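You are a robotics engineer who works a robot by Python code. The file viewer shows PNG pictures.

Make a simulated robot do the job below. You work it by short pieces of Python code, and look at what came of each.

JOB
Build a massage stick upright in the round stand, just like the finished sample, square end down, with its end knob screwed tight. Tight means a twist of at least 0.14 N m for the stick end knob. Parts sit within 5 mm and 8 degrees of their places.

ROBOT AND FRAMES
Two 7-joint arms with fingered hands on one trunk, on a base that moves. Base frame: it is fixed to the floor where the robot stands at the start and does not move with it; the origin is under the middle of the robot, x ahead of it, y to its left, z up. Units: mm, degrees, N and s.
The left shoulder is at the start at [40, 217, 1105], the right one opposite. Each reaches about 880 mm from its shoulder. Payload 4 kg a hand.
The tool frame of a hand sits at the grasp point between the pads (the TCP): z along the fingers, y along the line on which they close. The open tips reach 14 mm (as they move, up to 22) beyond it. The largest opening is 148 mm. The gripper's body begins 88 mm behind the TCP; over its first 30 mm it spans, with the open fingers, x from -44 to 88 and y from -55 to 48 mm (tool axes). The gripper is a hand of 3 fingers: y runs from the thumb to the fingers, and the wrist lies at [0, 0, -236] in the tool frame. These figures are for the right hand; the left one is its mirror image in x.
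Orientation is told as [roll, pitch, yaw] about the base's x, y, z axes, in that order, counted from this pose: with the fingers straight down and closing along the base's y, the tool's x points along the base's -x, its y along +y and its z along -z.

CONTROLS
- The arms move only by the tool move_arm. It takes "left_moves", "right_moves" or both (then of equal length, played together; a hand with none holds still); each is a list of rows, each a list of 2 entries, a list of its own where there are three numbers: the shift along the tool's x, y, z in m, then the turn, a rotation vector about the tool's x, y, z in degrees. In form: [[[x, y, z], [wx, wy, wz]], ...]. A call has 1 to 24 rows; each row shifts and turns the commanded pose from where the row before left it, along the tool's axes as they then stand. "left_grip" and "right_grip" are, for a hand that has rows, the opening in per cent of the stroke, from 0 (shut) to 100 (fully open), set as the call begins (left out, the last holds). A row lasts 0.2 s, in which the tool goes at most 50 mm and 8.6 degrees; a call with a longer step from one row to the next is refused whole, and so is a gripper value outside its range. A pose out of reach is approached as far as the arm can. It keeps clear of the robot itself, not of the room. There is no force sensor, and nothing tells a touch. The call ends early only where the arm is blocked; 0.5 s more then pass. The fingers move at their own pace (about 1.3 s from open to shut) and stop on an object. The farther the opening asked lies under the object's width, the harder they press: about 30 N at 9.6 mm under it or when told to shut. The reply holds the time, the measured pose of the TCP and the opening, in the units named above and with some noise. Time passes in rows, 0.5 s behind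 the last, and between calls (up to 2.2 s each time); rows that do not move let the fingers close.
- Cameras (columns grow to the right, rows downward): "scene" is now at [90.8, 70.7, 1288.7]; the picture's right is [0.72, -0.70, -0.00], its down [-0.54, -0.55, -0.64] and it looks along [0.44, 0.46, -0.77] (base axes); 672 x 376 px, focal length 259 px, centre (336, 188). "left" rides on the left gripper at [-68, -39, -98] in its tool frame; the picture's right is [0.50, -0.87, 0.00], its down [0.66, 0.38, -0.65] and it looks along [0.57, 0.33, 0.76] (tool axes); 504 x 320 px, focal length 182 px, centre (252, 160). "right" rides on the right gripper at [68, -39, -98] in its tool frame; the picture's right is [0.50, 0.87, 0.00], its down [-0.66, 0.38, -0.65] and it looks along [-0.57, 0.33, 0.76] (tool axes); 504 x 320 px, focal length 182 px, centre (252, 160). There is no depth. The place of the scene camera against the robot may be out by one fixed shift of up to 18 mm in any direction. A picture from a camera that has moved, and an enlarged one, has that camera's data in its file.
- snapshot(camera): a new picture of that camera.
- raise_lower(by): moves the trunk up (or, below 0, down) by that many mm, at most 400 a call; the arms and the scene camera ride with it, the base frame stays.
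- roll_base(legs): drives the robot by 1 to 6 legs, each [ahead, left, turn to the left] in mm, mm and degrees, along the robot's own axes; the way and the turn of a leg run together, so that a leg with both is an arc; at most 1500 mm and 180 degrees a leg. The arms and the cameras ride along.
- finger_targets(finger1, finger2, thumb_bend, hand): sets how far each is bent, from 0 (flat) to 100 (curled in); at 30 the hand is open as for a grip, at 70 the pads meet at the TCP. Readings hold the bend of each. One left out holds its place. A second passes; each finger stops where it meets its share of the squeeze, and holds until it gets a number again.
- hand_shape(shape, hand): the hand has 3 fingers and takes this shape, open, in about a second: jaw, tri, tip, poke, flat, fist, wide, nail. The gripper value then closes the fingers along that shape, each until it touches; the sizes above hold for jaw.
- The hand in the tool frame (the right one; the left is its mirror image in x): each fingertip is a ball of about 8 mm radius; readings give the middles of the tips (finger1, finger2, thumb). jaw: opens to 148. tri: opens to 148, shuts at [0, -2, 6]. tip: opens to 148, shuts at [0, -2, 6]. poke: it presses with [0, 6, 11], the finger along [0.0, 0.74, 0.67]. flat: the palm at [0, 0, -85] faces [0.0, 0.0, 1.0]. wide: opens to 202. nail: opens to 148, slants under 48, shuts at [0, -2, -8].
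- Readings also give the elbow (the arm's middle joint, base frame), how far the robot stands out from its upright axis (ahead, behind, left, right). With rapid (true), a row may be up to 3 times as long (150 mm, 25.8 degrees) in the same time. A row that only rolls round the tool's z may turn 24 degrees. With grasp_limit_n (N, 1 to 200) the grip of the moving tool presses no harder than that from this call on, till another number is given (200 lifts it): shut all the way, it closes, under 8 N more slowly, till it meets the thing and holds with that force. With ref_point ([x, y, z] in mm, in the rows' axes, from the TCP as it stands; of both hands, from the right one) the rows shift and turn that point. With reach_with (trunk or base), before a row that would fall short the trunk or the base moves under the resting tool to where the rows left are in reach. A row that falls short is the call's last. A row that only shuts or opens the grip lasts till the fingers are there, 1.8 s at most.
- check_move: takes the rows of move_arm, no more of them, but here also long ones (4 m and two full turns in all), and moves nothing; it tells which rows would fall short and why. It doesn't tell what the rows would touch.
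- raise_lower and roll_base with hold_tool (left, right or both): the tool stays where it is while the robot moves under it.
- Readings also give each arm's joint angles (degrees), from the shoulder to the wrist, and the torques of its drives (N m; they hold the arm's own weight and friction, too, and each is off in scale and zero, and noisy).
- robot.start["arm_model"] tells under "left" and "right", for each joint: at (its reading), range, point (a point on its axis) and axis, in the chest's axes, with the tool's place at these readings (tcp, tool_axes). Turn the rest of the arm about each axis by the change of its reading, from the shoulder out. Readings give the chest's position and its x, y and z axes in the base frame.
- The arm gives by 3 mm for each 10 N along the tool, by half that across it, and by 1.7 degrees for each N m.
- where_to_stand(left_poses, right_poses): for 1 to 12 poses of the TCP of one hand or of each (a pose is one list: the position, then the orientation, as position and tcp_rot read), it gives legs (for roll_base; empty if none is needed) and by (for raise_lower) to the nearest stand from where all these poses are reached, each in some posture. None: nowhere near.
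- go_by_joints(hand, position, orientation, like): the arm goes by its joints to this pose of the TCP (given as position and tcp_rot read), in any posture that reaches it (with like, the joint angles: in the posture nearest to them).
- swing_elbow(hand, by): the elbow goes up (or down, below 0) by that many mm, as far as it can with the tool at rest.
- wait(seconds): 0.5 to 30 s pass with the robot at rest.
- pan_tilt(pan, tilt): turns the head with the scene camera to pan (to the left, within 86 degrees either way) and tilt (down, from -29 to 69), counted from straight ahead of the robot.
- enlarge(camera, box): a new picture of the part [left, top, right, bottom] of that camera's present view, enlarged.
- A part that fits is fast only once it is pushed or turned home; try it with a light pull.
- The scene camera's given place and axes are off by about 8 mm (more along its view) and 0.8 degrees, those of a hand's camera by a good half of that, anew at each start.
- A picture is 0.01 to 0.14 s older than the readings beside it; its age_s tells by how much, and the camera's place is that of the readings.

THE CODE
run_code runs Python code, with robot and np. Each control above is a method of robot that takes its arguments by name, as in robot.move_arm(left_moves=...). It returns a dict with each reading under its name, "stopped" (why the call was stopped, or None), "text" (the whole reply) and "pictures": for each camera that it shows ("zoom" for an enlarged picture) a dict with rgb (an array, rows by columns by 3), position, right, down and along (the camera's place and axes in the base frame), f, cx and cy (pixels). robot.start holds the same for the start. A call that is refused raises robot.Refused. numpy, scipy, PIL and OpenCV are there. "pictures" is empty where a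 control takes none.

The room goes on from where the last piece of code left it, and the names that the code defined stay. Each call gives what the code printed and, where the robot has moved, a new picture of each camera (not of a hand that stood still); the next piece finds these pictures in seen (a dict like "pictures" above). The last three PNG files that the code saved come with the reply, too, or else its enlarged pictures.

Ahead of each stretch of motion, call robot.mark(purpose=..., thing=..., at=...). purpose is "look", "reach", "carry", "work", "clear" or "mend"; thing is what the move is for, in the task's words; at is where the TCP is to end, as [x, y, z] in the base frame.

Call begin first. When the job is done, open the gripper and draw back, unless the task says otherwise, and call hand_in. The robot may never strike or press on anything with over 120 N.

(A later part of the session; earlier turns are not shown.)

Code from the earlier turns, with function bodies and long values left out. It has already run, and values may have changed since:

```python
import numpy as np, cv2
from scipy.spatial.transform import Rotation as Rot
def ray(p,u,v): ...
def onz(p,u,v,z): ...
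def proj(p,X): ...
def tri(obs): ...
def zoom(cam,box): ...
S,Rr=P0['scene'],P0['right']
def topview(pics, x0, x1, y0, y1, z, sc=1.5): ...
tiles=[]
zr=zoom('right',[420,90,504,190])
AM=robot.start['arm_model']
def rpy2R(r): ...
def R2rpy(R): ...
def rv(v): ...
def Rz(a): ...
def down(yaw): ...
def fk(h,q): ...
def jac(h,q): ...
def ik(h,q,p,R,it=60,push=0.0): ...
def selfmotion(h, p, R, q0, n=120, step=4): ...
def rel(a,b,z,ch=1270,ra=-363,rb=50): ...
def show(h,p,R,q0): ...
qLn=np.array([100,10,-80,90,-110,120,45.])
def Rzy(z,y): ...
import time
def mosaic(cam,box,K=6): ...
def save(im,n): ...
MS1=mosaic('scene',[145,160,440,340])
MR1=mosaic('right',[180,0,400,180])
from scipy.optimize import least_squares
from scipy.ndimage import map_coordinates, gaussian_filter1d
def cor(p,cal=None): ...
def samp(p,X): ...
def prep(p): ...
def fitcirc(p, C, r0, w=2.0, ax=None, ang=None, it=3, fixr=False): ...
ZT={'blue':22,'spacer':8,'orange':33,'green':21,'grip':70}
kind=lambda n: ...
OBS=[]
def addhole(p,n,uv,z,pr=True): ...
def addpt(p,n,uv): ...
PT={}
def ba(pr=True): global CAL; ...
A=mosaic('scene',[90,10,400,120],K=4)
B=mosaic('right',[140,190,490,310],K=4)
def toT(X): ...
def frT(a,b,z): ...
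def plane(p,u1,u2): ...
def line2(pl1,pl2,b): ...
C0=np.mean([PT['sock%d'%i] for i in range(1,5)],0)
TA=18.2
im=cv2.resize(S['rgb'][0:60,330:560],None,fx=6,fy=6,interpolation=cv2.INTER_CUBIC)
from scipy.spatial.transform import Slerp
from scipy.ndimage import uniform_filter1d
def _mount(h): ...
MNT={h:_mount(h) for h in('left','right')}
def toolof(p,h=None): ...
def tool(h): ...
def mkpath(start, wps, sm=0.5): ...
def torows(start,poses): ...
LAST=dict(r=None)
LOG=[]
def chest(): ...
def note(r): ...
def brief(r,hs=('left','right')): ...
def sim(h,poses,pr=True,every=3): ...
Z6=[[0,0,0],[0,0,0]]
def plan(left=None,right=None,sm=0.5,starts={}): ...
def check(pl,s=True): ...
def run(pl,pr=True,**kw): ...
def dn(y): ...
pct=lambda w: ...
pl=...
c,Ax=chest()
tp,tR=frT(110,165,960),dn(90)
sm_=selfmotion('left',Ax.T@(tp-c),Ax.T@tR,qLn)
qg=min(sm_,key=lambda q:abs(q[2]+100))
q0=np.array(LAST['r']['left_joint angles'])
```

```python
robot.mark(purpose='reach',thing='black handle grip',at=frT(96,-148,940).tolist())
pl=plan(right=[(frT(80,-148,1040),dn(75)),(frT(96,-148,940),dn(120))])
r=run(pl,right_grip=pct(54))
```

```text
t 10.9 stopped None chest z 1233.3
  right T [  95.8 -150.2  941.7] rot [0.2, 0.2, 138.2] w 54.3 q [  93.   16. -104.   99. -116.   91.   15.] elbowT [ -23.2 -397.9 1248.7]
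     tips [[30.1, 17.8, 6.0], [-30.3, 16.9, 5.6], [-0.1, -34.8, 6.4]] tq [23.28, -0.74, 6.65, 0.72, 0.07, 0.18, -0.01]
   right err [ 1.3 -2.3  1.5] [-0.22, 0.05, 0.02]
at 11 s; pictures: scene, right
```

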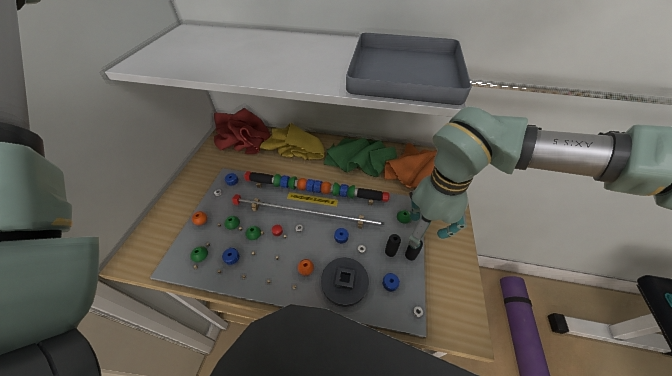

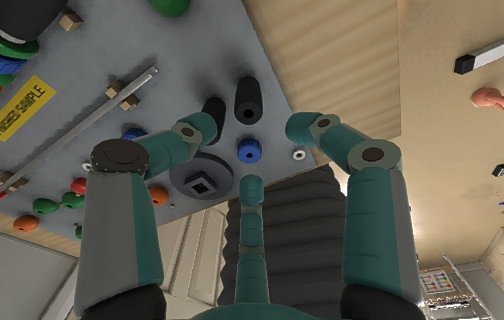

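```python
MR2=prep(mosaic('right',[0,40,330,240]))
def autoadd(p,names,tol=0.2,pr=True):
    q=cor(p);im=p['rgb'].copy()
    for n in names:
        u0=proj(q,PT[n])
        if not(8<u0[0]<im.shape[1]-8 and 8<u0[1]<im.shape[0]-8): continue
        C,r,e=fitcirc(q,PT[n],4.5,w=3,it=4)
        ok=e<tol and abs(r-4.5)<.35
        if pr: print(n,C-PT[n],round(r,2),round(e,2),ok)
        u=proj(q,C)
        if ok: OBS.append((p,n,u))
        th=np.linspace(0,6.3,40);cv2.polylines(im,[np.int32(proj(q,C+r*np.c_[np.cos(th),np.sin(th),0*th])*8-4)],1,(0,255,0) if ok else (255,0,0),1,cv2.LINE_AA,3)
    return im
save(autoadd(MR2,['grip2','blue1','spacer1','green2','green3','green4','orange1','orange2']),'a.png')
```

```text
grip2 [-1.5  0.6  0. ] 3.95 0.16 False
blue1 [-1.2  0.5  0. ] 4.42 0.24 False
spacer1 [0.3 0.1 0. ] 3.07 0.05 False
green2 [1.  0.7 0. ] 6.14 0.14 False
green3 [-1.1 -1.5  0. ] 3.41 0.09 False
green4 [0.8 0.8 0. ] 5.2 0.18 False
orange1 [-1.2  1.   0. ] 4.42 0.1 True
orange2 [-2.  -1.8  0. ] 4.33 0.13 True
at 11 s; pictures: a.png
```

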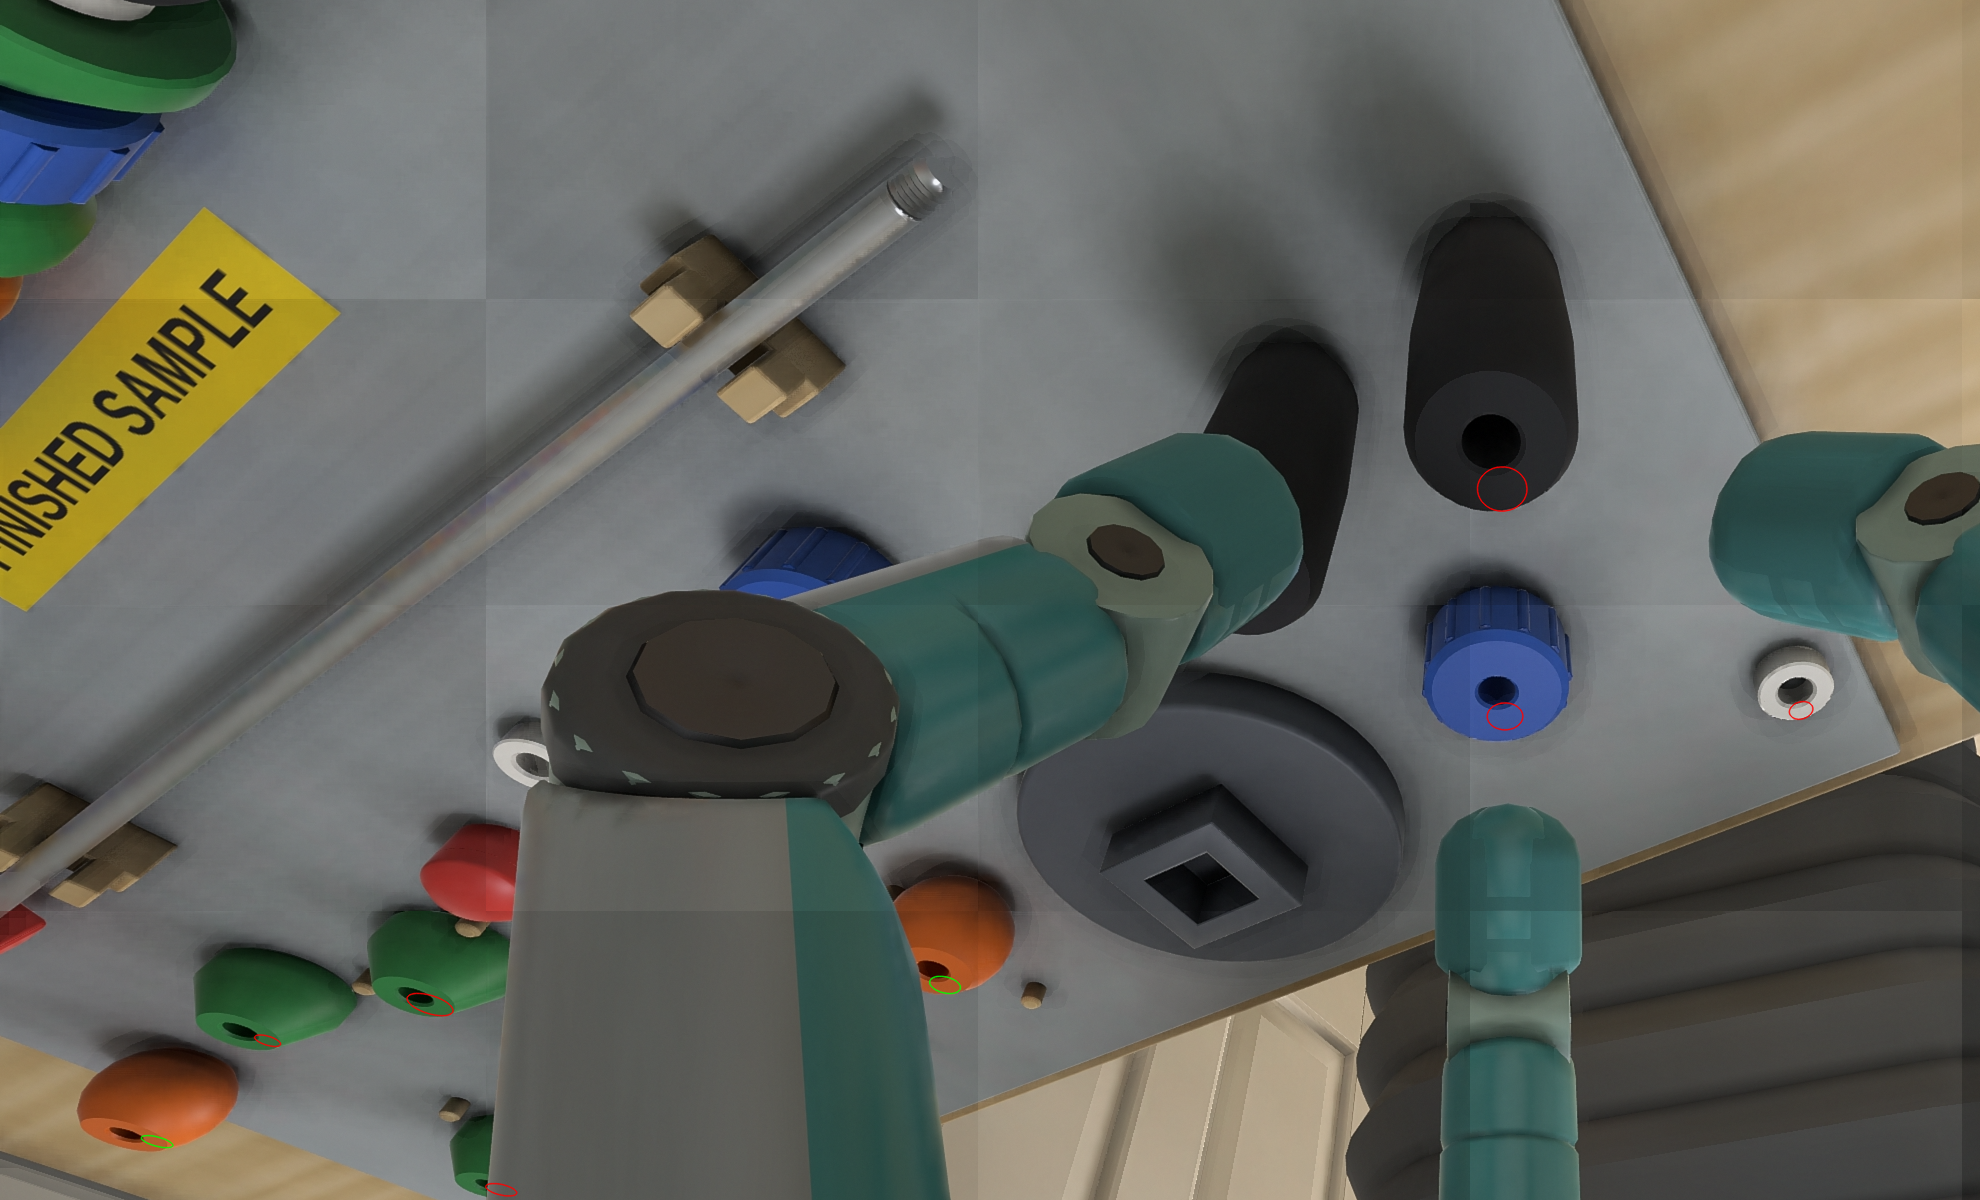

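```python
OBS[:]=[o for o in OBS if o[0] is not MR2]
def addhole(p,n,uv,pr=True,w=1.6):
    q=cor(p);C,r,e=fitcirc(q,onz(q,*uv,PT[n][2]),4.5,w=w)
    u=proj(q,C)
    if pr: print(n,C-PT[n],round(r,2),round(e,2),u-uv)
    OBS.append((p,n,u))
for n,uv in dict(grip2=(1492,441),blue1=(1497,691),spacer1=(1796,690),orange1=(933,970),green2=(419,998),green3=(239,1031),orange2=(126,1133)).items(): addhole(MR2,n,uv)
def addnear(p,uv,pref):
    ns=[n for n in PT if kind(n)==pref];n=min(ns,key=lambda n:np.linalg.norm(proj(cor(p),PT[n])-uv));addpt(p,n,np.array(uv)+.5);return n
ba(False)
print([addnear(MR2,uv,'sock') for uv in[(1144,882),(1200,852),(1258,896),(1201,924)]],[addnear(MR2,uv,'lab') for uv in[(205,208),(341,313)]])
ba()
def resid(th=1.5):
    for p,n,u in OBS:
        e=proj(cor(p),PT[n])-u
        if np.abs(e).max()>th: print(' res',p['cam'],n,e)
resid()
def parts():
    print('; '.join('%s %s'%(n,toT(PT[n])) for n in PT))
parts()
```

```text
grip2 [6.8 0.6 0. ] 4.53 0.02 [-0.7  1.3]
blue1 [7.3 0.8 0. ] 4.47 0.05 [-0.1  0. ]
spacer1 [7.3 1.3 0. ] 4.42 0.06 [-0.5  1.2]
orange1 [6.6 0.4 0. ] 4.15 0.12 [ 0.3 -0.3]
green2 [6.1 1.  0. ] 3.93 0.21 [-3.4 -2.4]
green3 [6.1 1.8 0. ] 3.89 0.22 [ 0.  -0.9]
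orange2 [5.1 3.3 0. ] 3.59 0.26 [-0.6  0.5]
['sock1', 'sock2', 'sock3', 'sock4'] ['lab2', 'lab3']
rms 0.75
scene [-0.78, -0.17, -0.24, 4.82, -13.3, 18.88] sd [0.08, 0.07, 0.07, 0.85, 2.07, 2.25]
scene0 [-0.78, -0.16, -0.24, 8.23, -14.68, 18.76] sd [0.07, 0.07, 0.07, 0.8, 1.99, 2.28]
left [0.0, 0.0, -0.0, 0.0, -0.0, 0.0] sd [0.3, 0.3, 0.3, 3.0, 3.0, 3.0]
right [-0.2, 0.47, 0.02, -1.21, 0.29, -0.6] sd [0.07, 0.05, 0.06, 0.18, 1.92, 2.21]
{'blue': 833.1, 'green': 831.4, 'grip': 883.1, 'lab': 812.9, 'orange': 839.3, 'sock': 840.8, 'spacer': 819.0} sd 2.9
scene 27 0.43; right 23 0.53; right 7 0.25; right 13 0.65; 
 res right sock2 [0.7 3.3]
 res scene sock6 [-0.4  2.6]
 res right sock6 [-0.6  1.7]
 res scene sock8 [-0.7  2.8]
 res right sock8 [-1.   1.6]
 res right sock2 [4.9 0.3]
 res right sock4 [-3.6  0.1]
blue1 [  18.6 -102.3  833.1]; blue2 [114.8  29.9 833.1]; blue3 [  6.9 284.2 833.1]; blue4 [241.4 395.3 833.1]; green1 [ 209.9 -128.1  831.4]; green2 [ 81.9 259.  831.4]; green3 [100.5 328.2 831.4]; green4 [ -0.6 367.3 831.4]; grip1 [ 98.  -97.8 883.1]; grip2 [  98.1 -147.5  883.1]; lab1 [233.4 211.  812.9]; lab2 [234.3  61.2 812.9]; lab3 [210.7  60.9 812.9]; lab4 [210.5 210.  812.9]; orange1 [ 14.3  96.7 839.3]; orange2 [ 91.8 415.4 839.3]; sock1 [ 14.   13.1 840.8]; sock2 [ 14.9  -9.5 840.8]; sock3 [ -7.1 -10.3 840.8]; sock4 [ -7.7  12.3 840.8]; sock5 [ 22.   21.6 840.8]; sock6 [ 22.6 -18.4 840.8]; sock8 [-16.5  20.8 840.8]; spacer1 [ -30.9 -164.4  819. ]; spacer2 [ 91.1 -26.3 819. ]; spacer3 [118.8 144.5 819. ]; spacer4 [190.2 415.8 819. ]
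at 11 s; pictures: none, as the robot has not moved
```

```python
c,Ax=chest();stL=tool('left');q0=np.array(LAST['r']['left_joint angles']);rg=np.array(AM['left']['range'])
goal=(frT(135,150,905),dn(90))
def mk(x):
    w=[]
    for i in range(2):
        v=x[6*i:6*i+6];w.append((frT(*v[:3]),Rz(TA)@rv([v[3],v[4],0])@Rz(-TA)@dn(v[5])))
    return w+[goal]
def cost(x,pr=False):
    ps=mkpath(stL,mk(x),0.8);q=q0.copy();pen=0
    for p,R in ps:
        q,e=ik('left',q,Ax.T@(p-c),Ax.T@R,it=4);pts=fk('left',q)[2]@Ax.T+c
        pen+=e+np.maximum(0,8-np.minimum(q-rg[:,0],rg[:,1]-q)).sum()*.3
        T=toT(p);pen+=max(0,260-np.hypot(T[0]+270,T[1]+20))*.05+max(0,T[0]-140)*.1+max(0,T[1]-470)*.1+max(0,toT(pts[5])[0]-140)*.1+max(0,toT(pts[3])[1]-460)*.1+max(0,900-T[2])*.1
    return len(ps)*.5+pen+max(0,q[2]+75)*.2+sum(np.degrees(Rot.from_matrix(a[1]@b[1].T).magnitude()) for a,b in zip(ps,ps[1:]))*.03
rng=np.random.default_rng(0)
best=np.array([-200,200,1330,-35,25,15, -20,80,1200,-35,10,60.]);bc=cost(best);print(bc)
t0=time.time();sg=np.tile([30,30,30,7,7,10],2)
while time.time()-t0<70:
    x=best+rng.normal(size=12)*sg*(rng.random(12)<.4);cc=cost(x)
    if cc<bc:best,bc=x,cc
print(best,bc)
pl=plan(left=mk(best),sm=0.8);check(pl)
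```

```text
409.84075229958074
[-205.2  244.7 1420.   -41.3   57.9   60.3   14.3  106.  1304.6  -48.7   25.6  113. ] 25.526974015751932
rows 32
every row is in reach
left fingertips at the last pose, as now bent (base frame): [[285.0, 471.0, 1145.0], [365.0, 368.0, 1202.0], [425.0, 469.0, 1122.0]]
left
   0 [-215.1  445.6 1250.2] q [124.  24.  45. 120.   8. 118.  72.] elb [   9.  282. 1434.] wr [-211.  446. 1486.] e 0.0
   3 [-213.6  414.5 1276.4] q [116.  20.  41. 119.  -2. 121.  80.] elb [  38.  254. 1403.] wr [-163.  419. 1507.] e 0.0
   6 [-211.1  364.8 1318.5] q [107.  17.  38. 114. -19. 126.  91.] elb [  64.  228. 1358.] wr [ -94.  391. 1521.] e 0.0
   9 [-208.7  315.  1360.5] q [100.  17.  35. 111. -36. 129.  98.] elb [  76.  225. 1318.] wr [ -45.  379. 1518.] e 0.0
   12 [-203.7  264.8 1400.1] q [ 93.  21.  31. 110. -48. 125. 104.] elb [  80.  247. 1275.] wr [ -22.  374. 1502.] e 0.0
   15 [-144.2  206.2 1387.7] q [ 84.  23.  26. 110. -68. 139.  98.] elb [  79.  258. 1224.] wr [  14.  356. 1477.] e 0.0
   18 [ -41.4  141.5 1333.1] q [  72.   34.    7.  107. -100.  156.   66.] elb [  53.  318. 1172.] wr [  73.  310. 1451.] e 0.0
   21 [  31.2  113.8 1243.9] q [  68.   45.  -15.  106. -112.  152.   47.] elb [  24.  367. 1164.] wr [ 117.  263. 1405.] e 0.0
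   24 [  70.8  126.6 1117.6] q [  64.   52.  -34.  110. -124.  145.   28.] elb [  -2.  399. 1154.] wr [ 135.  223. 1323.] e 0.0
   27 [109.3 140.6 990. ] q [  59.   52.  -49.  112. -140.  134.   21.] elb [ -10.  397. 1128.] wr [ 138.  179. 1221.] e 0.0
   30 [133.3 149.4 910.5] q [  55.   50.  -58.  111. -153.  126.   20.] elb [ -12.  385. 1102.] wr [ 135.  152. 1146.] e 0.0
   31 [135. 150. 905.] q [  55.   50.  -58.  111. -154.  125.   20.] elb [ -12.  384. 1100.] wr [ 135.  150. 1141.] e 0.0
at 11 s; pictures: scene
```

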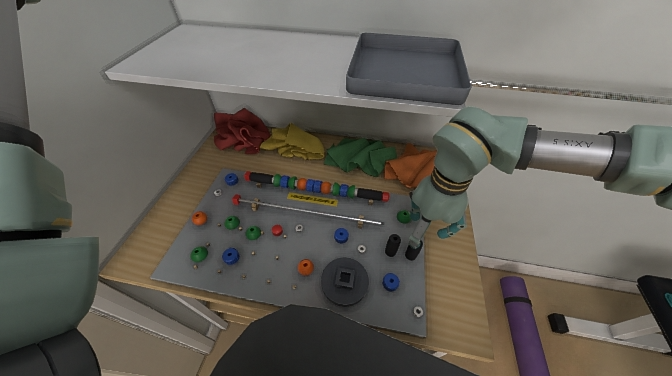

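```python
c,Ax=chest()
tp,tR=frT(80,170,1000),dn(90)
sm_=selfmotion('left',Ax.T@(tp-c),Ax.T@tR,qLn);qg=min(sm_,key=lambda q:abs(q[2]+100));print(qg)
robot.mark(purpose='reach',thing='massage stick rod',at=tp.tolist())
try:
    r=note(robot.go_by_joints(hand='left',position=tp.tolist(),orientation=R2rpy(tR).tolist(),like=qg.tolist()));brief(r);print(r['text'][:300])
except robot.Refused as e: print('refused',e)
```

```text
[  97.8   61.1  -99.7  125.6 -120.8  103.2   42.9]
t 18.6 stopped None chest z 1236.1
  left T [ 81.3 171.2 999.5] rot [0.0, 0.1, 108.2] w 148.1 q [  95.   61.  -96.  126. -123.  106.   43.] elbowT [ -20.3  432.6 1251.5]
     tips [[-71.1, 40.9, 5.8], [70.9, 41.4, 6.2], [-0.3, -81.6, 5.9]] tq [11.95, -0.99, 6.28, 0.25, -0.01, 0.09, 0.03]
  right T [  96.9 -150.2  941.6] rot [0.2, 0.2, 138.2] w 54.3 q [  93.   16. -104.   99. -117.   91.   15.] elbowT [ -22.2 -394.7 1249.4]
     tips [[30.1, 17.8, 6.0], [-30.3, 16.9, 5.6], [-0.1, -34.8, 6.4]] tq [22.53, -0.92, 6.67, 0.26, 0.05, 0.09, 0.03]
t: 18.6
left_position: [368.0, 493.2, 999.5]
left_tcp_rot: [0.0, 0.1, 108.2]
left_grip_width: 148.1
left_shape: jaw
left_bend: [30.0, 30.0, 30.0]
left_fingertips: [[-71.1, 40.9, 5.8], [70.9, 41.4, 6.2], [-0.3, -81.6, 5.9]]
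left_joint angles: [95.0, 61.4, -96.1, 126.5, -122.7, 105.5, 42.6]
left_joint
at 19 s; pictures: scene, left
```

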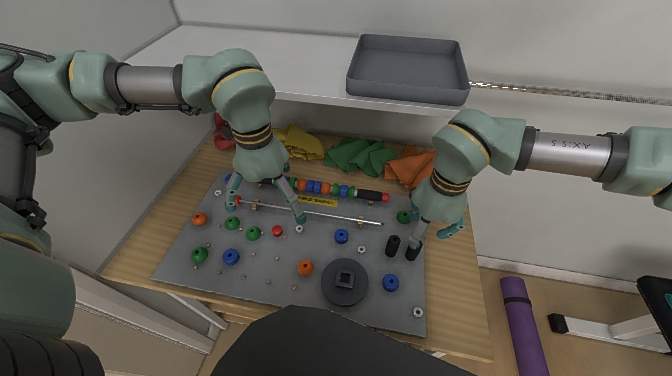

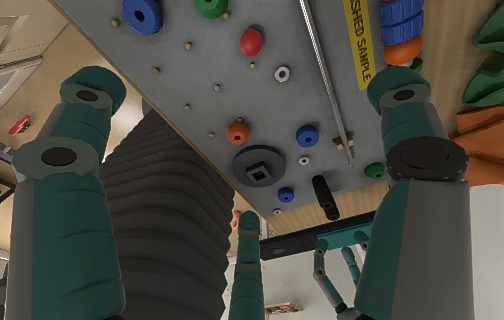

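```python
ML1=prep(mosaic('left',[110,0,400,215]));save(ML1,'a.png')
MS2=prep(mosaic('scene',[180,170,440,325]))
for n in ['blue3','green2','spacer3','orange1','blue2','spacer2','blue1','grip1','green1','spacer1']: print(n,proj(cor(ML1),PT[n]))
```

```text
blue3 [225.3 127.1]
green2 [618.4  20.1]
spacer3 [1042.6  461.2]
orange1 [779.4 831.8]
blue2 [1193.6  841.5]
spacer2 [1169.4  965.7]
blue1 [1063.8 1186.6]
grip1 [1305.3 1227.5]
green1 [1604.3 1051.4]
spacer1 [1010.4 1270.2]
at 19 s; pictures: a.png
```

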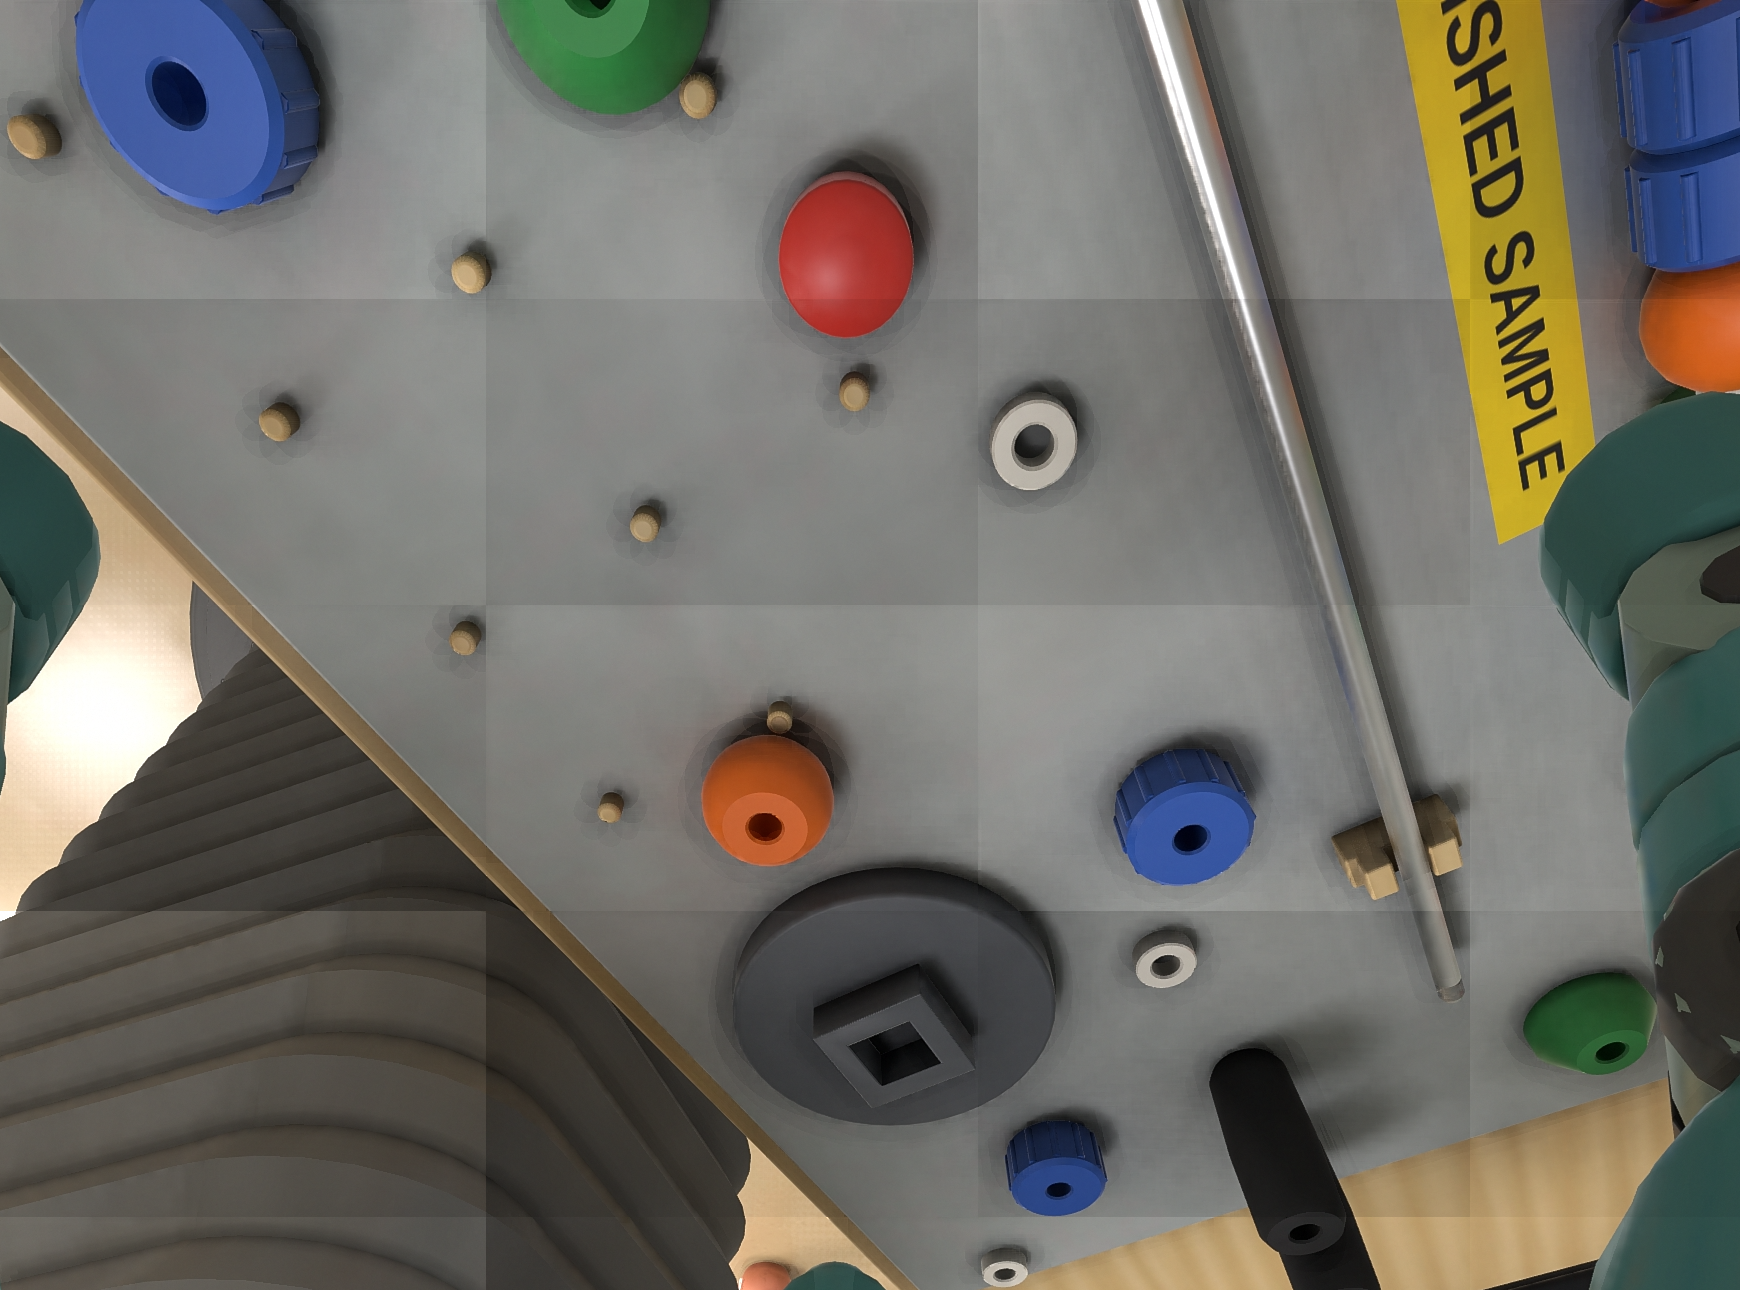

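```python
for n,uv in dict(blue3=(177,94),spacer3=(1033,443),orange1=(765,826),blue2=(1190,838),spacer2=(1165,965),blue1=(1058,1190),grip1=(1304,1231),green1=(1611,1051),spacer1=(1005,1273)).items(): addhole(ML1,n,uv)
addpt(ML1,'lab3',(1499.5,544.5))
def fitedge(p,u1,u2,w=5,n=25,tr=(.15,.85)):
    u1=np.array(u1,float);u2=np.array(u2,float);d=u2-u1;nn=np.array([-d[1],d[0]])/np.linalg.norm(d)
    s=np.linspace(*tr,n);o=np.linspace(-w,w,int(8*w)+1)
    U=u1+s[:,None,None]*d+o[None,:,None]*nn-.5
    v=np.stack([map_coordinates(p['f32'][c],[U[...,1],U[...,0]],order=1,mode='nearest') for c in range(3)],-1)
    g=np.linalg.norm(gaussian_filter1d(v,2,axis=1,order=1),axis=-1)
    oo=o[g.argmax(1)]
    x=least_squares(lambda x:x[0]+x[1]*s-oo,[np.median(oo),0],loss='cauchy',f_scale=.4).x
    return u1+x[0]*nn,u2+(x[0]+x[1])*nn
def fitpoly(p,uvs,w=4):
    E=[fitedge(p,uvs[i],uvs[(i+1)%len(uvs)],w) for i in range(len(uvs))]
    Ln=[np.cross(np.r_[a,1],np.r_[b,1]) for a,b in E]
    return [(lambda x:x[:2]/x[2])(np.cross(Ln[i-1],Ln[i])) for i in range(len(uvs))]
OBS[:]=[o for o in OBS if kind(o[1])!='sock']
for n in('sock5','sock6','sock8'):PT.pop(n)
for p,uvs in((MS1,[(1175,669),(1236,679),(1229,736),(1166,725)]),(MR1,[(579,326),(521,302),(544,236),(602,261)]),(MR2,[(1144,882),(1200,852),(1258,896),(1201,924)]),(ML1,[(911,1021),(942,1062),(882,1085),(849,1046)])):
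    f=fitpoly(p,uvs);print(np.round(np.array(f)-uvs,1).tolist())
    for i,u in enumerate(f): addpt(p,'sock%d'%(i+1),u)
ba(False)
im=autoadd(MS2,[n for n in PT if kind(n) in ZT],pr=False)
ba();resid();parts()
save(im,'a.png')
```

```text
blue3 [-5.7  6.3  0. ] 4.71 0.03 [2.2 0.2]
spacer3 [-1.6  3.9  0. ] 4.67 0.04 [1.5 2.8]
orange1 [-3.6  2.3  0. ] 4.62 0.05 [0.1 1.2]
blue2 [-0.8  1.4  0. ] 4.56 0.06 [0.7 0.2]
spacer2 [-1.1  0.3  0. ] 4.56 0.07 [1.1 0.5]
blue1 [-2.1 -1.6  0. ] 4.34 0.14 [ 0.7 -0.1]
grip1 [ 0.  -2.7  0. ] 4.43 0.14 [0.8 1.2]
green1 [ 2.2 -0.5  0. ] 4.44 0.14 [-0.3  0.4]
spacer1 [-2.7 -2.5  0. ] 4.23 0.2 [0.1 1. ]
[[2.7, -0.6], [0.2, 0.6], [-2.2, 2.1], [0.8, 1.3]]
[[-0.9, 1.5], [0.7, 2.8], [1.8, 0.1], [1.8, -0.3]]
[[0.1, -1.4], [6.9, 1.0], [1.0, 3.2], [-3.0, 1.0]]
[[-1.6, 0.3], [-0.9, 1.2], [-0.2, 1.4], [-0.9, 0.4]]
rms 0.56
scene [-0.78, -0.2, -0.24, 5.16, -15.06, 16.86] sd [0.07, 0.07, 0.06, 0.78, 1.77, 1.94]
scene0 [-0.77, -0.18, -0.25, 8.43, -16.34, 16.74] sd [0.06, 0.07, 0.06, 0.78, 1.7, 1.97]
left [-0.21, 0.04, 0.04, 3.09, 0.68, 6.17] sd [0.05, 0.08, 0.07, 0.57, 1.64, 1.91]
right [-0.17, 0.47, 0.03, -1.21, 2.26, -2.71] sd [0.05, 0.04, 0.05, 0.18, 1.63, 1.88]
{'blue': 835.9, 'green': 834.0, 'grip': 885.8, 'lab': 815.3, 'orange': 841.9, 'sock': 843.6, 'spacer': 821.9} sd 2.5
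scene 24 0.21; right 20 0.27; right 7 0.26; right 13 0.36; left 14 0.21; scene 15 0.11; 
blue1 [  18.5 -102.3  835.9]; blue2 [114.7  29.9 835.9]; blue3 [  6.8 284.1 835.9]; blue4 [241.3 395.3 835.9]; green1 [ 210. -128.  834.]; green2 [ 81.9 259.1 834. ]; green3 [100.5 328.3 834. ]; green4 [ -0.6 367.4 834. ]; grip1 [ 98.  -97.7 885.8]; grip2 [  98.  -147.5  885.8]; lab1 [233.6 211.2 815.3]; lab2 [234.4  61.6 815.3]; lab3 [210.9  61.4 815.3]; lab4 [210.7 210.3 815.3]; orange1 [ 14.3  96.8 841.9]; orange2 [ 91.8 415.5 841.9]; sock1 [ 14.5  12.7 843.6]; sock2 [ 14.6  -9.7 843.6]; sock3 [ -7.8  -9.7 843.6]; sock4 [ -8.   12.7 843.6]; spacer1 [ -30.9 -164.4  821.9]; spacer2 [ 90.9 -26.3 821.9]; spacer3 [118.6 144.4 821.9]; spacer4 [190.1 415.8 821.9]
at 19 s; pictures: a.png
```

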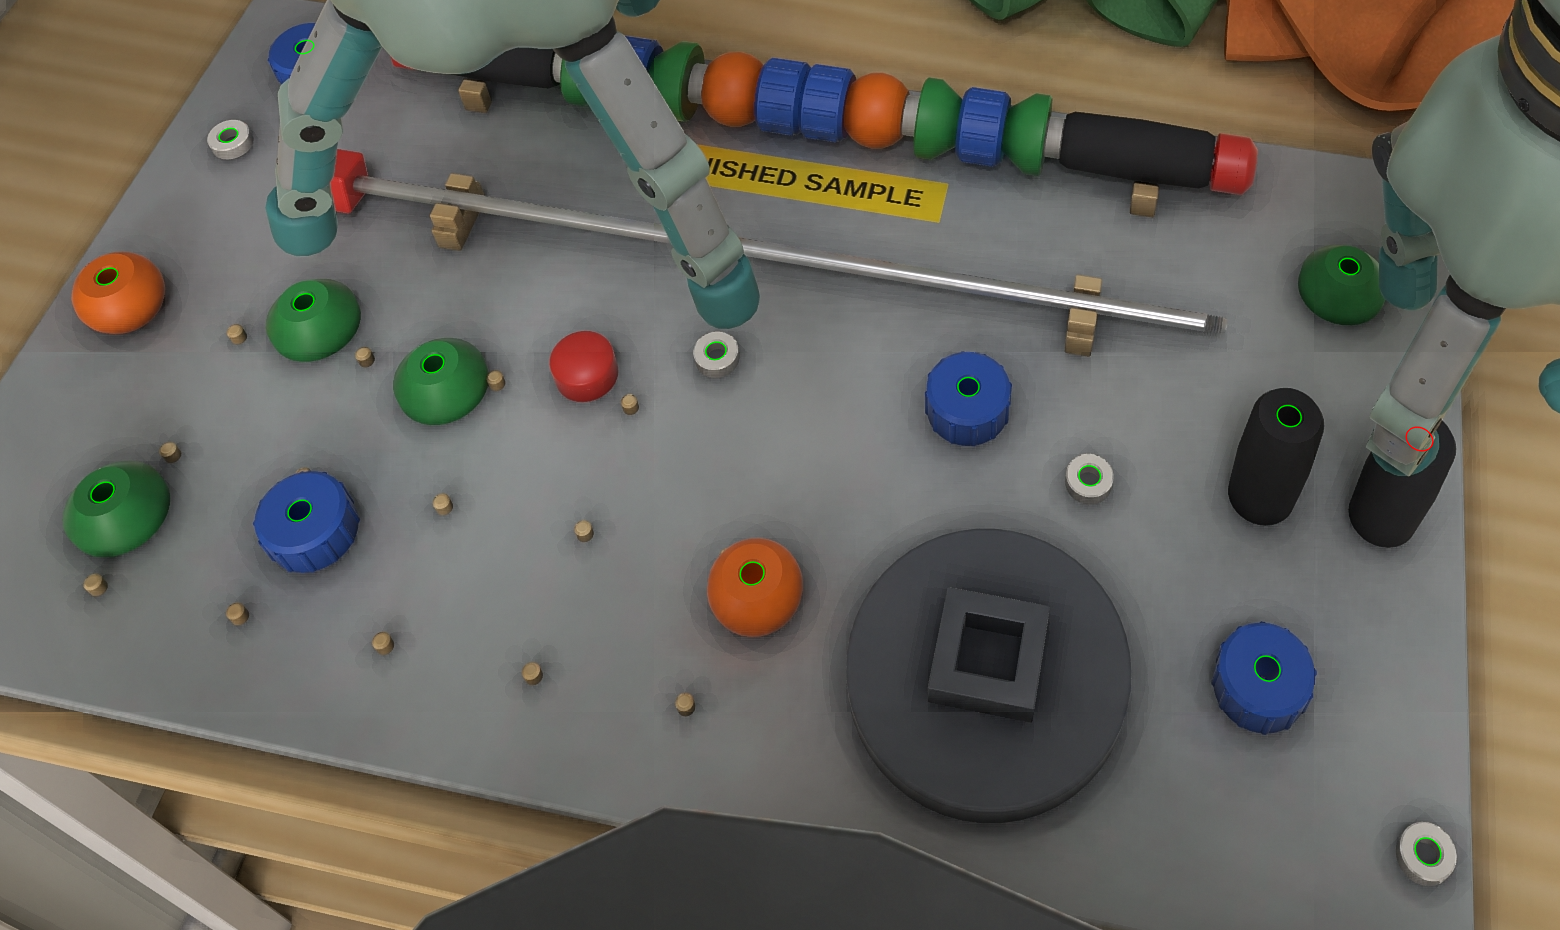

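```python
C0=np.mean([PT['sock%d'%i] for i in range(1,5)],0)
d=PT['sock1']+PT['sock4']-PT['sock2']-PT['sock3'];e=PT['sock1']+PT['sock2']-PT['sock3']-PT['sock4']
print(C0,np.degrees(np.arctan2(-d[0],d[1])).round(2),np.degrees(np.arctan2(e[1],e[0])).round(2),np.linalg.norm(d)/2,np.linalg.norm(e)/2)
TA=18.3
def crop(p,X,half,k=4,gam=1.0):
    u=proj(cor(p),X) if len(X)==3 else np.array(X);l,t=(u-half).astype(int);l=max(l,0);t=max(t,0)
    q=dict(p);im=cv2.resize(p['rgb'][t:t+2*half,l:l+2*half],None,fx=k,fy=k,interpolation=cv2.INTER_CUBIC)
    q['rgb']=(255*(im/255.)**gam).astype(np.uint8);q['f']=p['f']*k;q['cx']=(p['cx']-l)*k;q['cy']=(p['cy']-t)*k
    return prep(q)
def hcat(ims):
    ims=[i['rgb'] if isinstance(i,dict) else i for i in ims];H=max(i.shape[0] for i in ims)
    return np.hstack([np.pad(i,((0,H-i.shape[0]),(0,0),(0,0))) for i in ims])
X=frT(164,345,836)
t0_=max(tiles,key=lambda t:min(proj(cor(t),X)[0],672-proj(cor(t),X)[0],proj(cor(t),X)[1],376-proj(cor(t),X)[1]))
c1,c2,c3=crop(MS1,X,60,5),crop(MR1,X,60,5),crop(t0_,X,60,5)
save(hcat([c1,c2,c3]),'a.png')
d1,d2,d3=crop(MS1,C0,75,4,.55),crop(MR1,C0,75,4,.55),crop(ML1,C0,100,3,.55)
save(hcat([d1,d2,d3]),'b.png')
```

```text
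[346.9 307.6 843.6] 18.41 18.23 22.38660259890848 22.425594232595564
at 19 s; pictures: a.png, b.png
```

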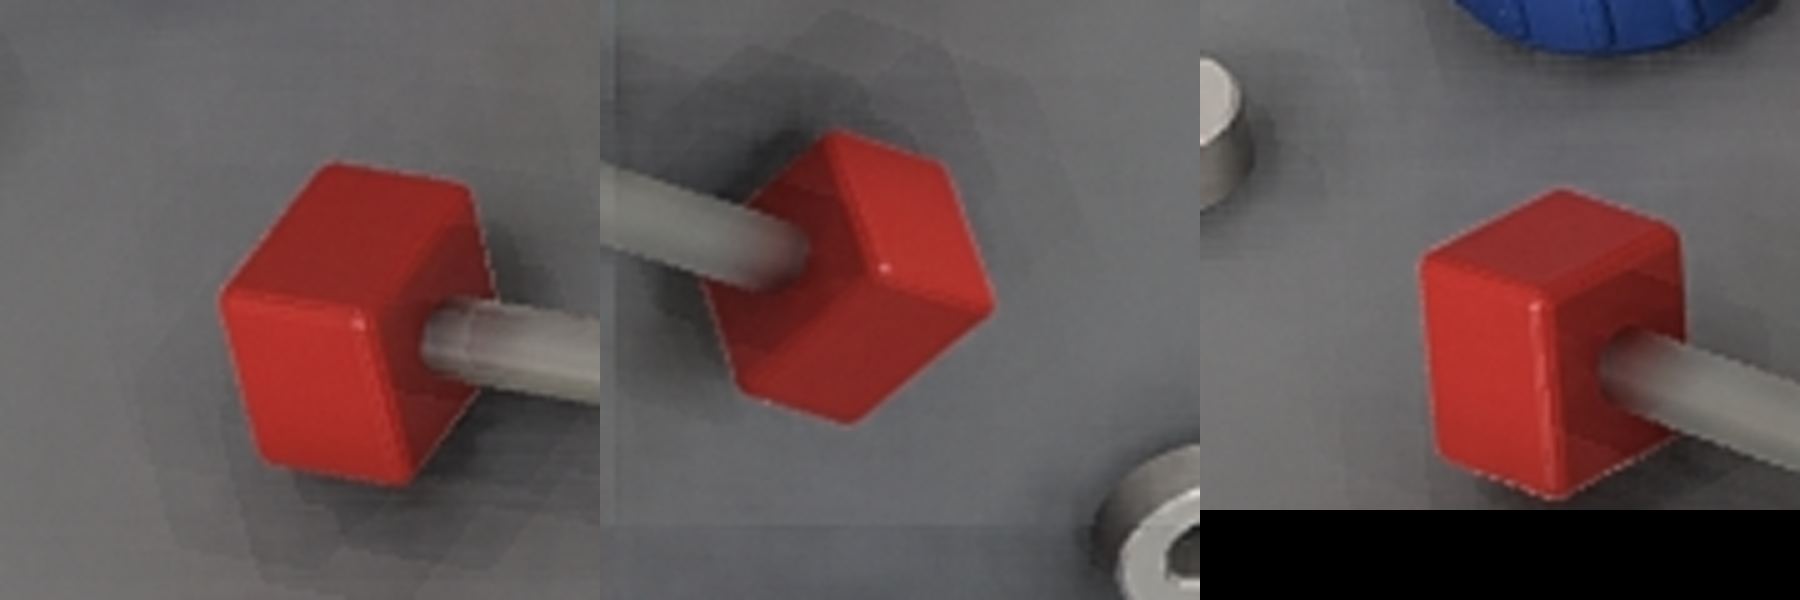

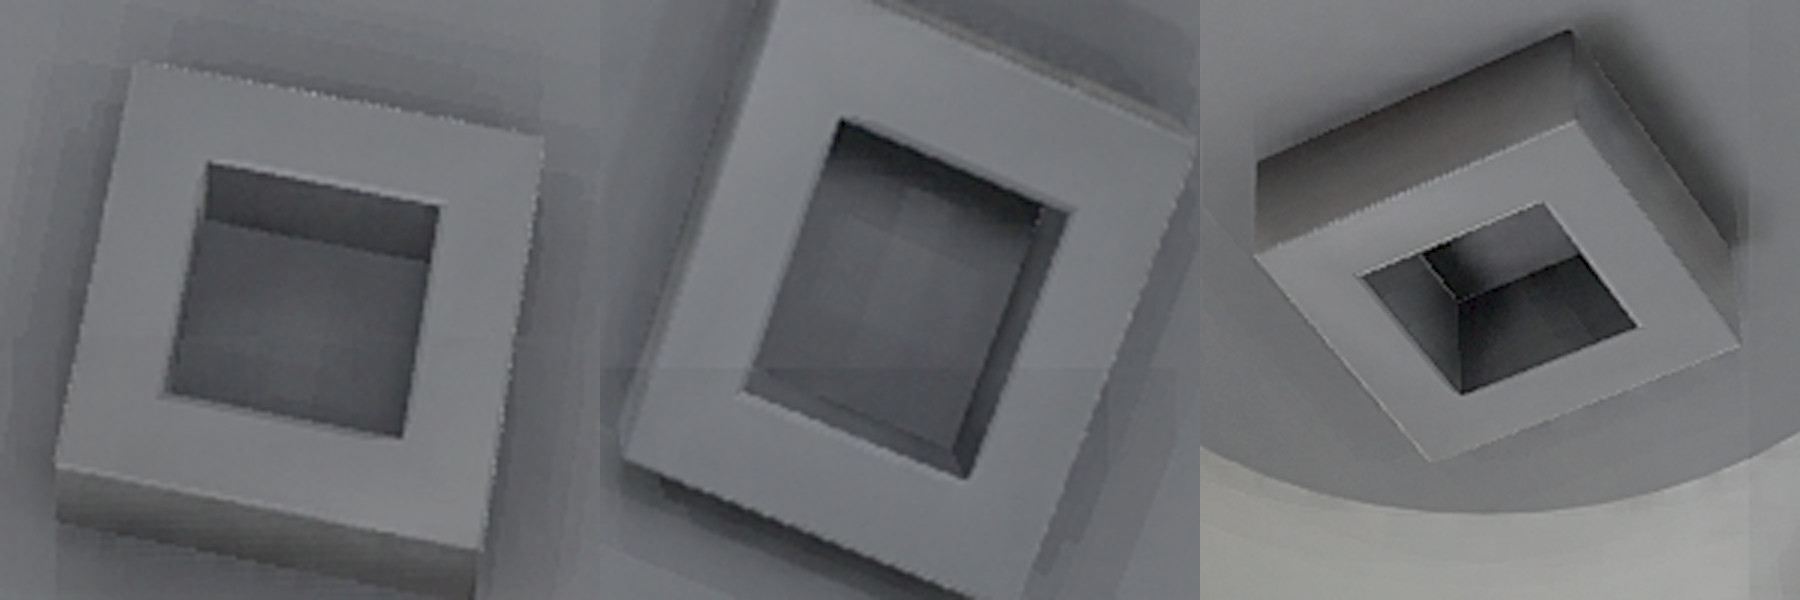

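```python
from scipy import ndimage as ndi
def colmask(im,col):
    f=im.astype(np.float32)+4;r,g,b=f[...,0],f[...,1],f[...,2]
    if col=='red': s=(r-np.maximum(g,b))/r;m=(s>.38)&(g-b<.18*r)
    if col=='orange': m=((r-b)/r>.5)&(r>g*1.35)
    if col=='green': m=(g-np.maximum(r,b))/g>.2
    if col=='blue': m=(b-np.maximum(r,g))/b>.25
    if col=='black': m=f.max(-1)<52
    return m
def blob(p,col,X,rad):
    q=cor(p);u=proj(q,X);rp=rad*q['f']/((X-q['position'])@q['along'])*np.sqrt(1+((u-[q['cx'],q['cy']])**2).sum()/q['f']**2)
    m=colmask(p['rgb'],col);yy,xx=np.mgrid[:m.shape[0],:m.shape[1]];m&=np.hypot(xx-u[0],yy-u[1])<rp
    m=ndi.binary_opening(m,iterations=1);lab,n=ndi.label(m);k=np.argmax(np.bincount(lab.ravel())[1:])+1
    ys,xs=np.nonzero(lab==k);return cv2.convexHull(np.c_[xs,ys].astype(np.float32))[:,0]+.5
DIRS=np.c_[np.cos(np.arange(72)*np.pi/36),np.sin(np.arange(72)*np.pi/36)]
sup=lambda U:(U@DIRS.T).max(0)
SPH=Rot.random(60,random_state=1).apply([0,0,1])
def boxpts(c,R,s,l,rr=1.0):
    K=np.array([[i,j,k] for i in(-1,1) for j in(-1,1) for k in(-1,1)])*(np.array([s,s,l])/2-rr)
    return ((K[:,None,:]+rr*SPH[None]).reshape(-1,3))@R.T+c
X=frT(161,345,836)
vs=[(cor(p),sup(blob(p,'red',X,26))+.4) for p in(MS1,MR1,t0_)]
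def f(x):
    R=Rz(TA)@rv([90,0,0])@Rz(x[5]);P=boxpts(frT(*x[:3]),R,x[3],x[4],x[6])
    return np.concatenate([sup(proj(q,P))-s for q,s in vs])
s=least_squares(f,[161,345,836,22,16,0,1],loss='soft_l1',f_scale=.5);print('block',np.round(s.x,2).tolist(),np.abs(s.fun).mean())
print('socket floor',toT(tri([(cor(d1),204,219),(cor(d1),204,219)][:1]+[(cor(d2),953-600+0,447)][:0]+[(cor(d1),204,219)])[0]) if 0 else '')
o,dv=ray(cor(d3),1462-1200,301);Xc=PT['sock3'];t=((Xc-o)[:2]@dv[:2])/(dv[:2]@dv[:2]);print('floor z',(o+t*dv)[2])
# rod edges
def rodplane(p,X1,X2,w=7):
    q=cor(p);ns=[]
    d=(X2-X1)/np.linalg.norm(X2-X1);side=np.cross(d,X1-q['position']);side/=np.linalg.norm(side)
    for sg in(1,-1):
        a,b=fitedge(p,proj(q,X1+sg*4*side),proj(q,X2+sg*4*side),w,tr=(0,1));n,o=plane(q,a,b);ns.append(n*np.sign(n@side))
    Xm=(X1+X2)/2;n=(ns[0]+ns[1]);n/=np.linalg.norm(n)
    return (n,o),abs((Xm-o)@ns[0]-(Xm-o)@ns[1])
for p,b1,b2 in((MS1,20,280),(MR1,20,280),(MR2,20,280),(ML1,20,230)):
    pn,dia=rodplane(p,frT(161,b1,837),frT(160,b2,837),w=5 if p in(MS1,) or p is MR1 else 12) if False else rodplane(p,frT(161,b1,837),frT(160,b2,837),w=5 if (p is MS1 or p is MR1) else 12)
    p['rodpl']=pn;print(p['cam'],dia)
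for b in(-70,140,335):
    bd=Rz(TA)@[0,1,0];Am=[p['rodpl'][0] for p in(MS1,MR1,MR2,ML1)]+[bd];bm=[p['rodpl'][0]@p['rodpl'][1] for p in(MS1,MR1,MR2,ML1)]+[bd@C0+b]
    X=np.linalg.lstsq(np.array(Am),np.array(bm),rcond=None)[0];print(toT(X),np.array(Am)@X-bm)
save(crop(MR2,(915,190),60,6),'a.png')
```

```text
block [165.0, 340.48, 832.28, 22.08, 14.98, -12.62, 1.98] 0.5822151634966355
socket floor 
floor z 828.7285968291357
scene 4.844267059167026
right 5.090885457147583
right 8.113098613377602
left 7.319833325746763
[160.9 -70.  835.8] [ 0.3  0.5  1.6 -2.4  0. ]
[161.1 140.  835.8] [ 0.   0.5  0.8 -1.3  0. ]
[161.3 335.  835.9] [-0.3  0.5  0.1 -0.4  0. ]
at 19 s; pictures: a.png
```

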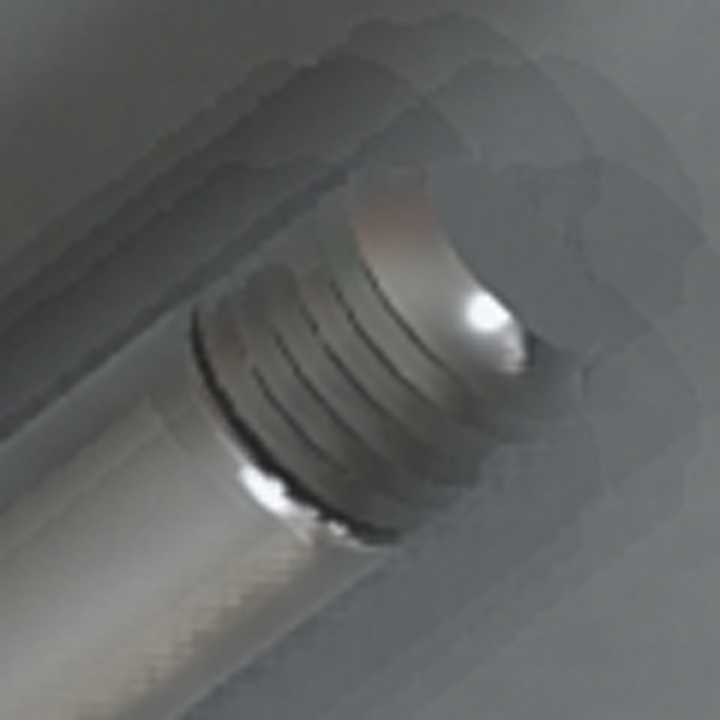

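```python
def draw(cp,P,col=(0,255,255),hull=True):
    U=proj(cor(cp),P).astype(np.float32)-.5
    if hull: U=cv2.convexHull(U)[:,0]
    cv2.polylines(cp['rgb'],[np.int32(U*8)],hull,col,1,cv2.LINE_AA,3)
X=frT(161,345,836)
cs=[crop(p,X,60,5) for p in(MS1,MR1,t0_)]
x=s.x
for cp,p in zip(cs,(MS1,MR1,t0_)):
    draw(cp,boxpts(frT(*x[:3]),Rz(TA)@rv([90,0,0])@Rz(x[5]),x[3],x[4],x[6]))
    h=blob(p,'red',X,26);U=(h-[p['cx'],p['cy']])*5+[cp['cx'],cp['cy']];cv2.polylines(cp['rgb'],[np.int32(U)],1,(255,255,0),1)
    draw(cp,np.array([frT(161.2,200,835.8),frT(161.3,333,835.9)]),hull=False)
save(hcat(cs),'a.png')
```

```text
at 19 s; pictures: a.png
```

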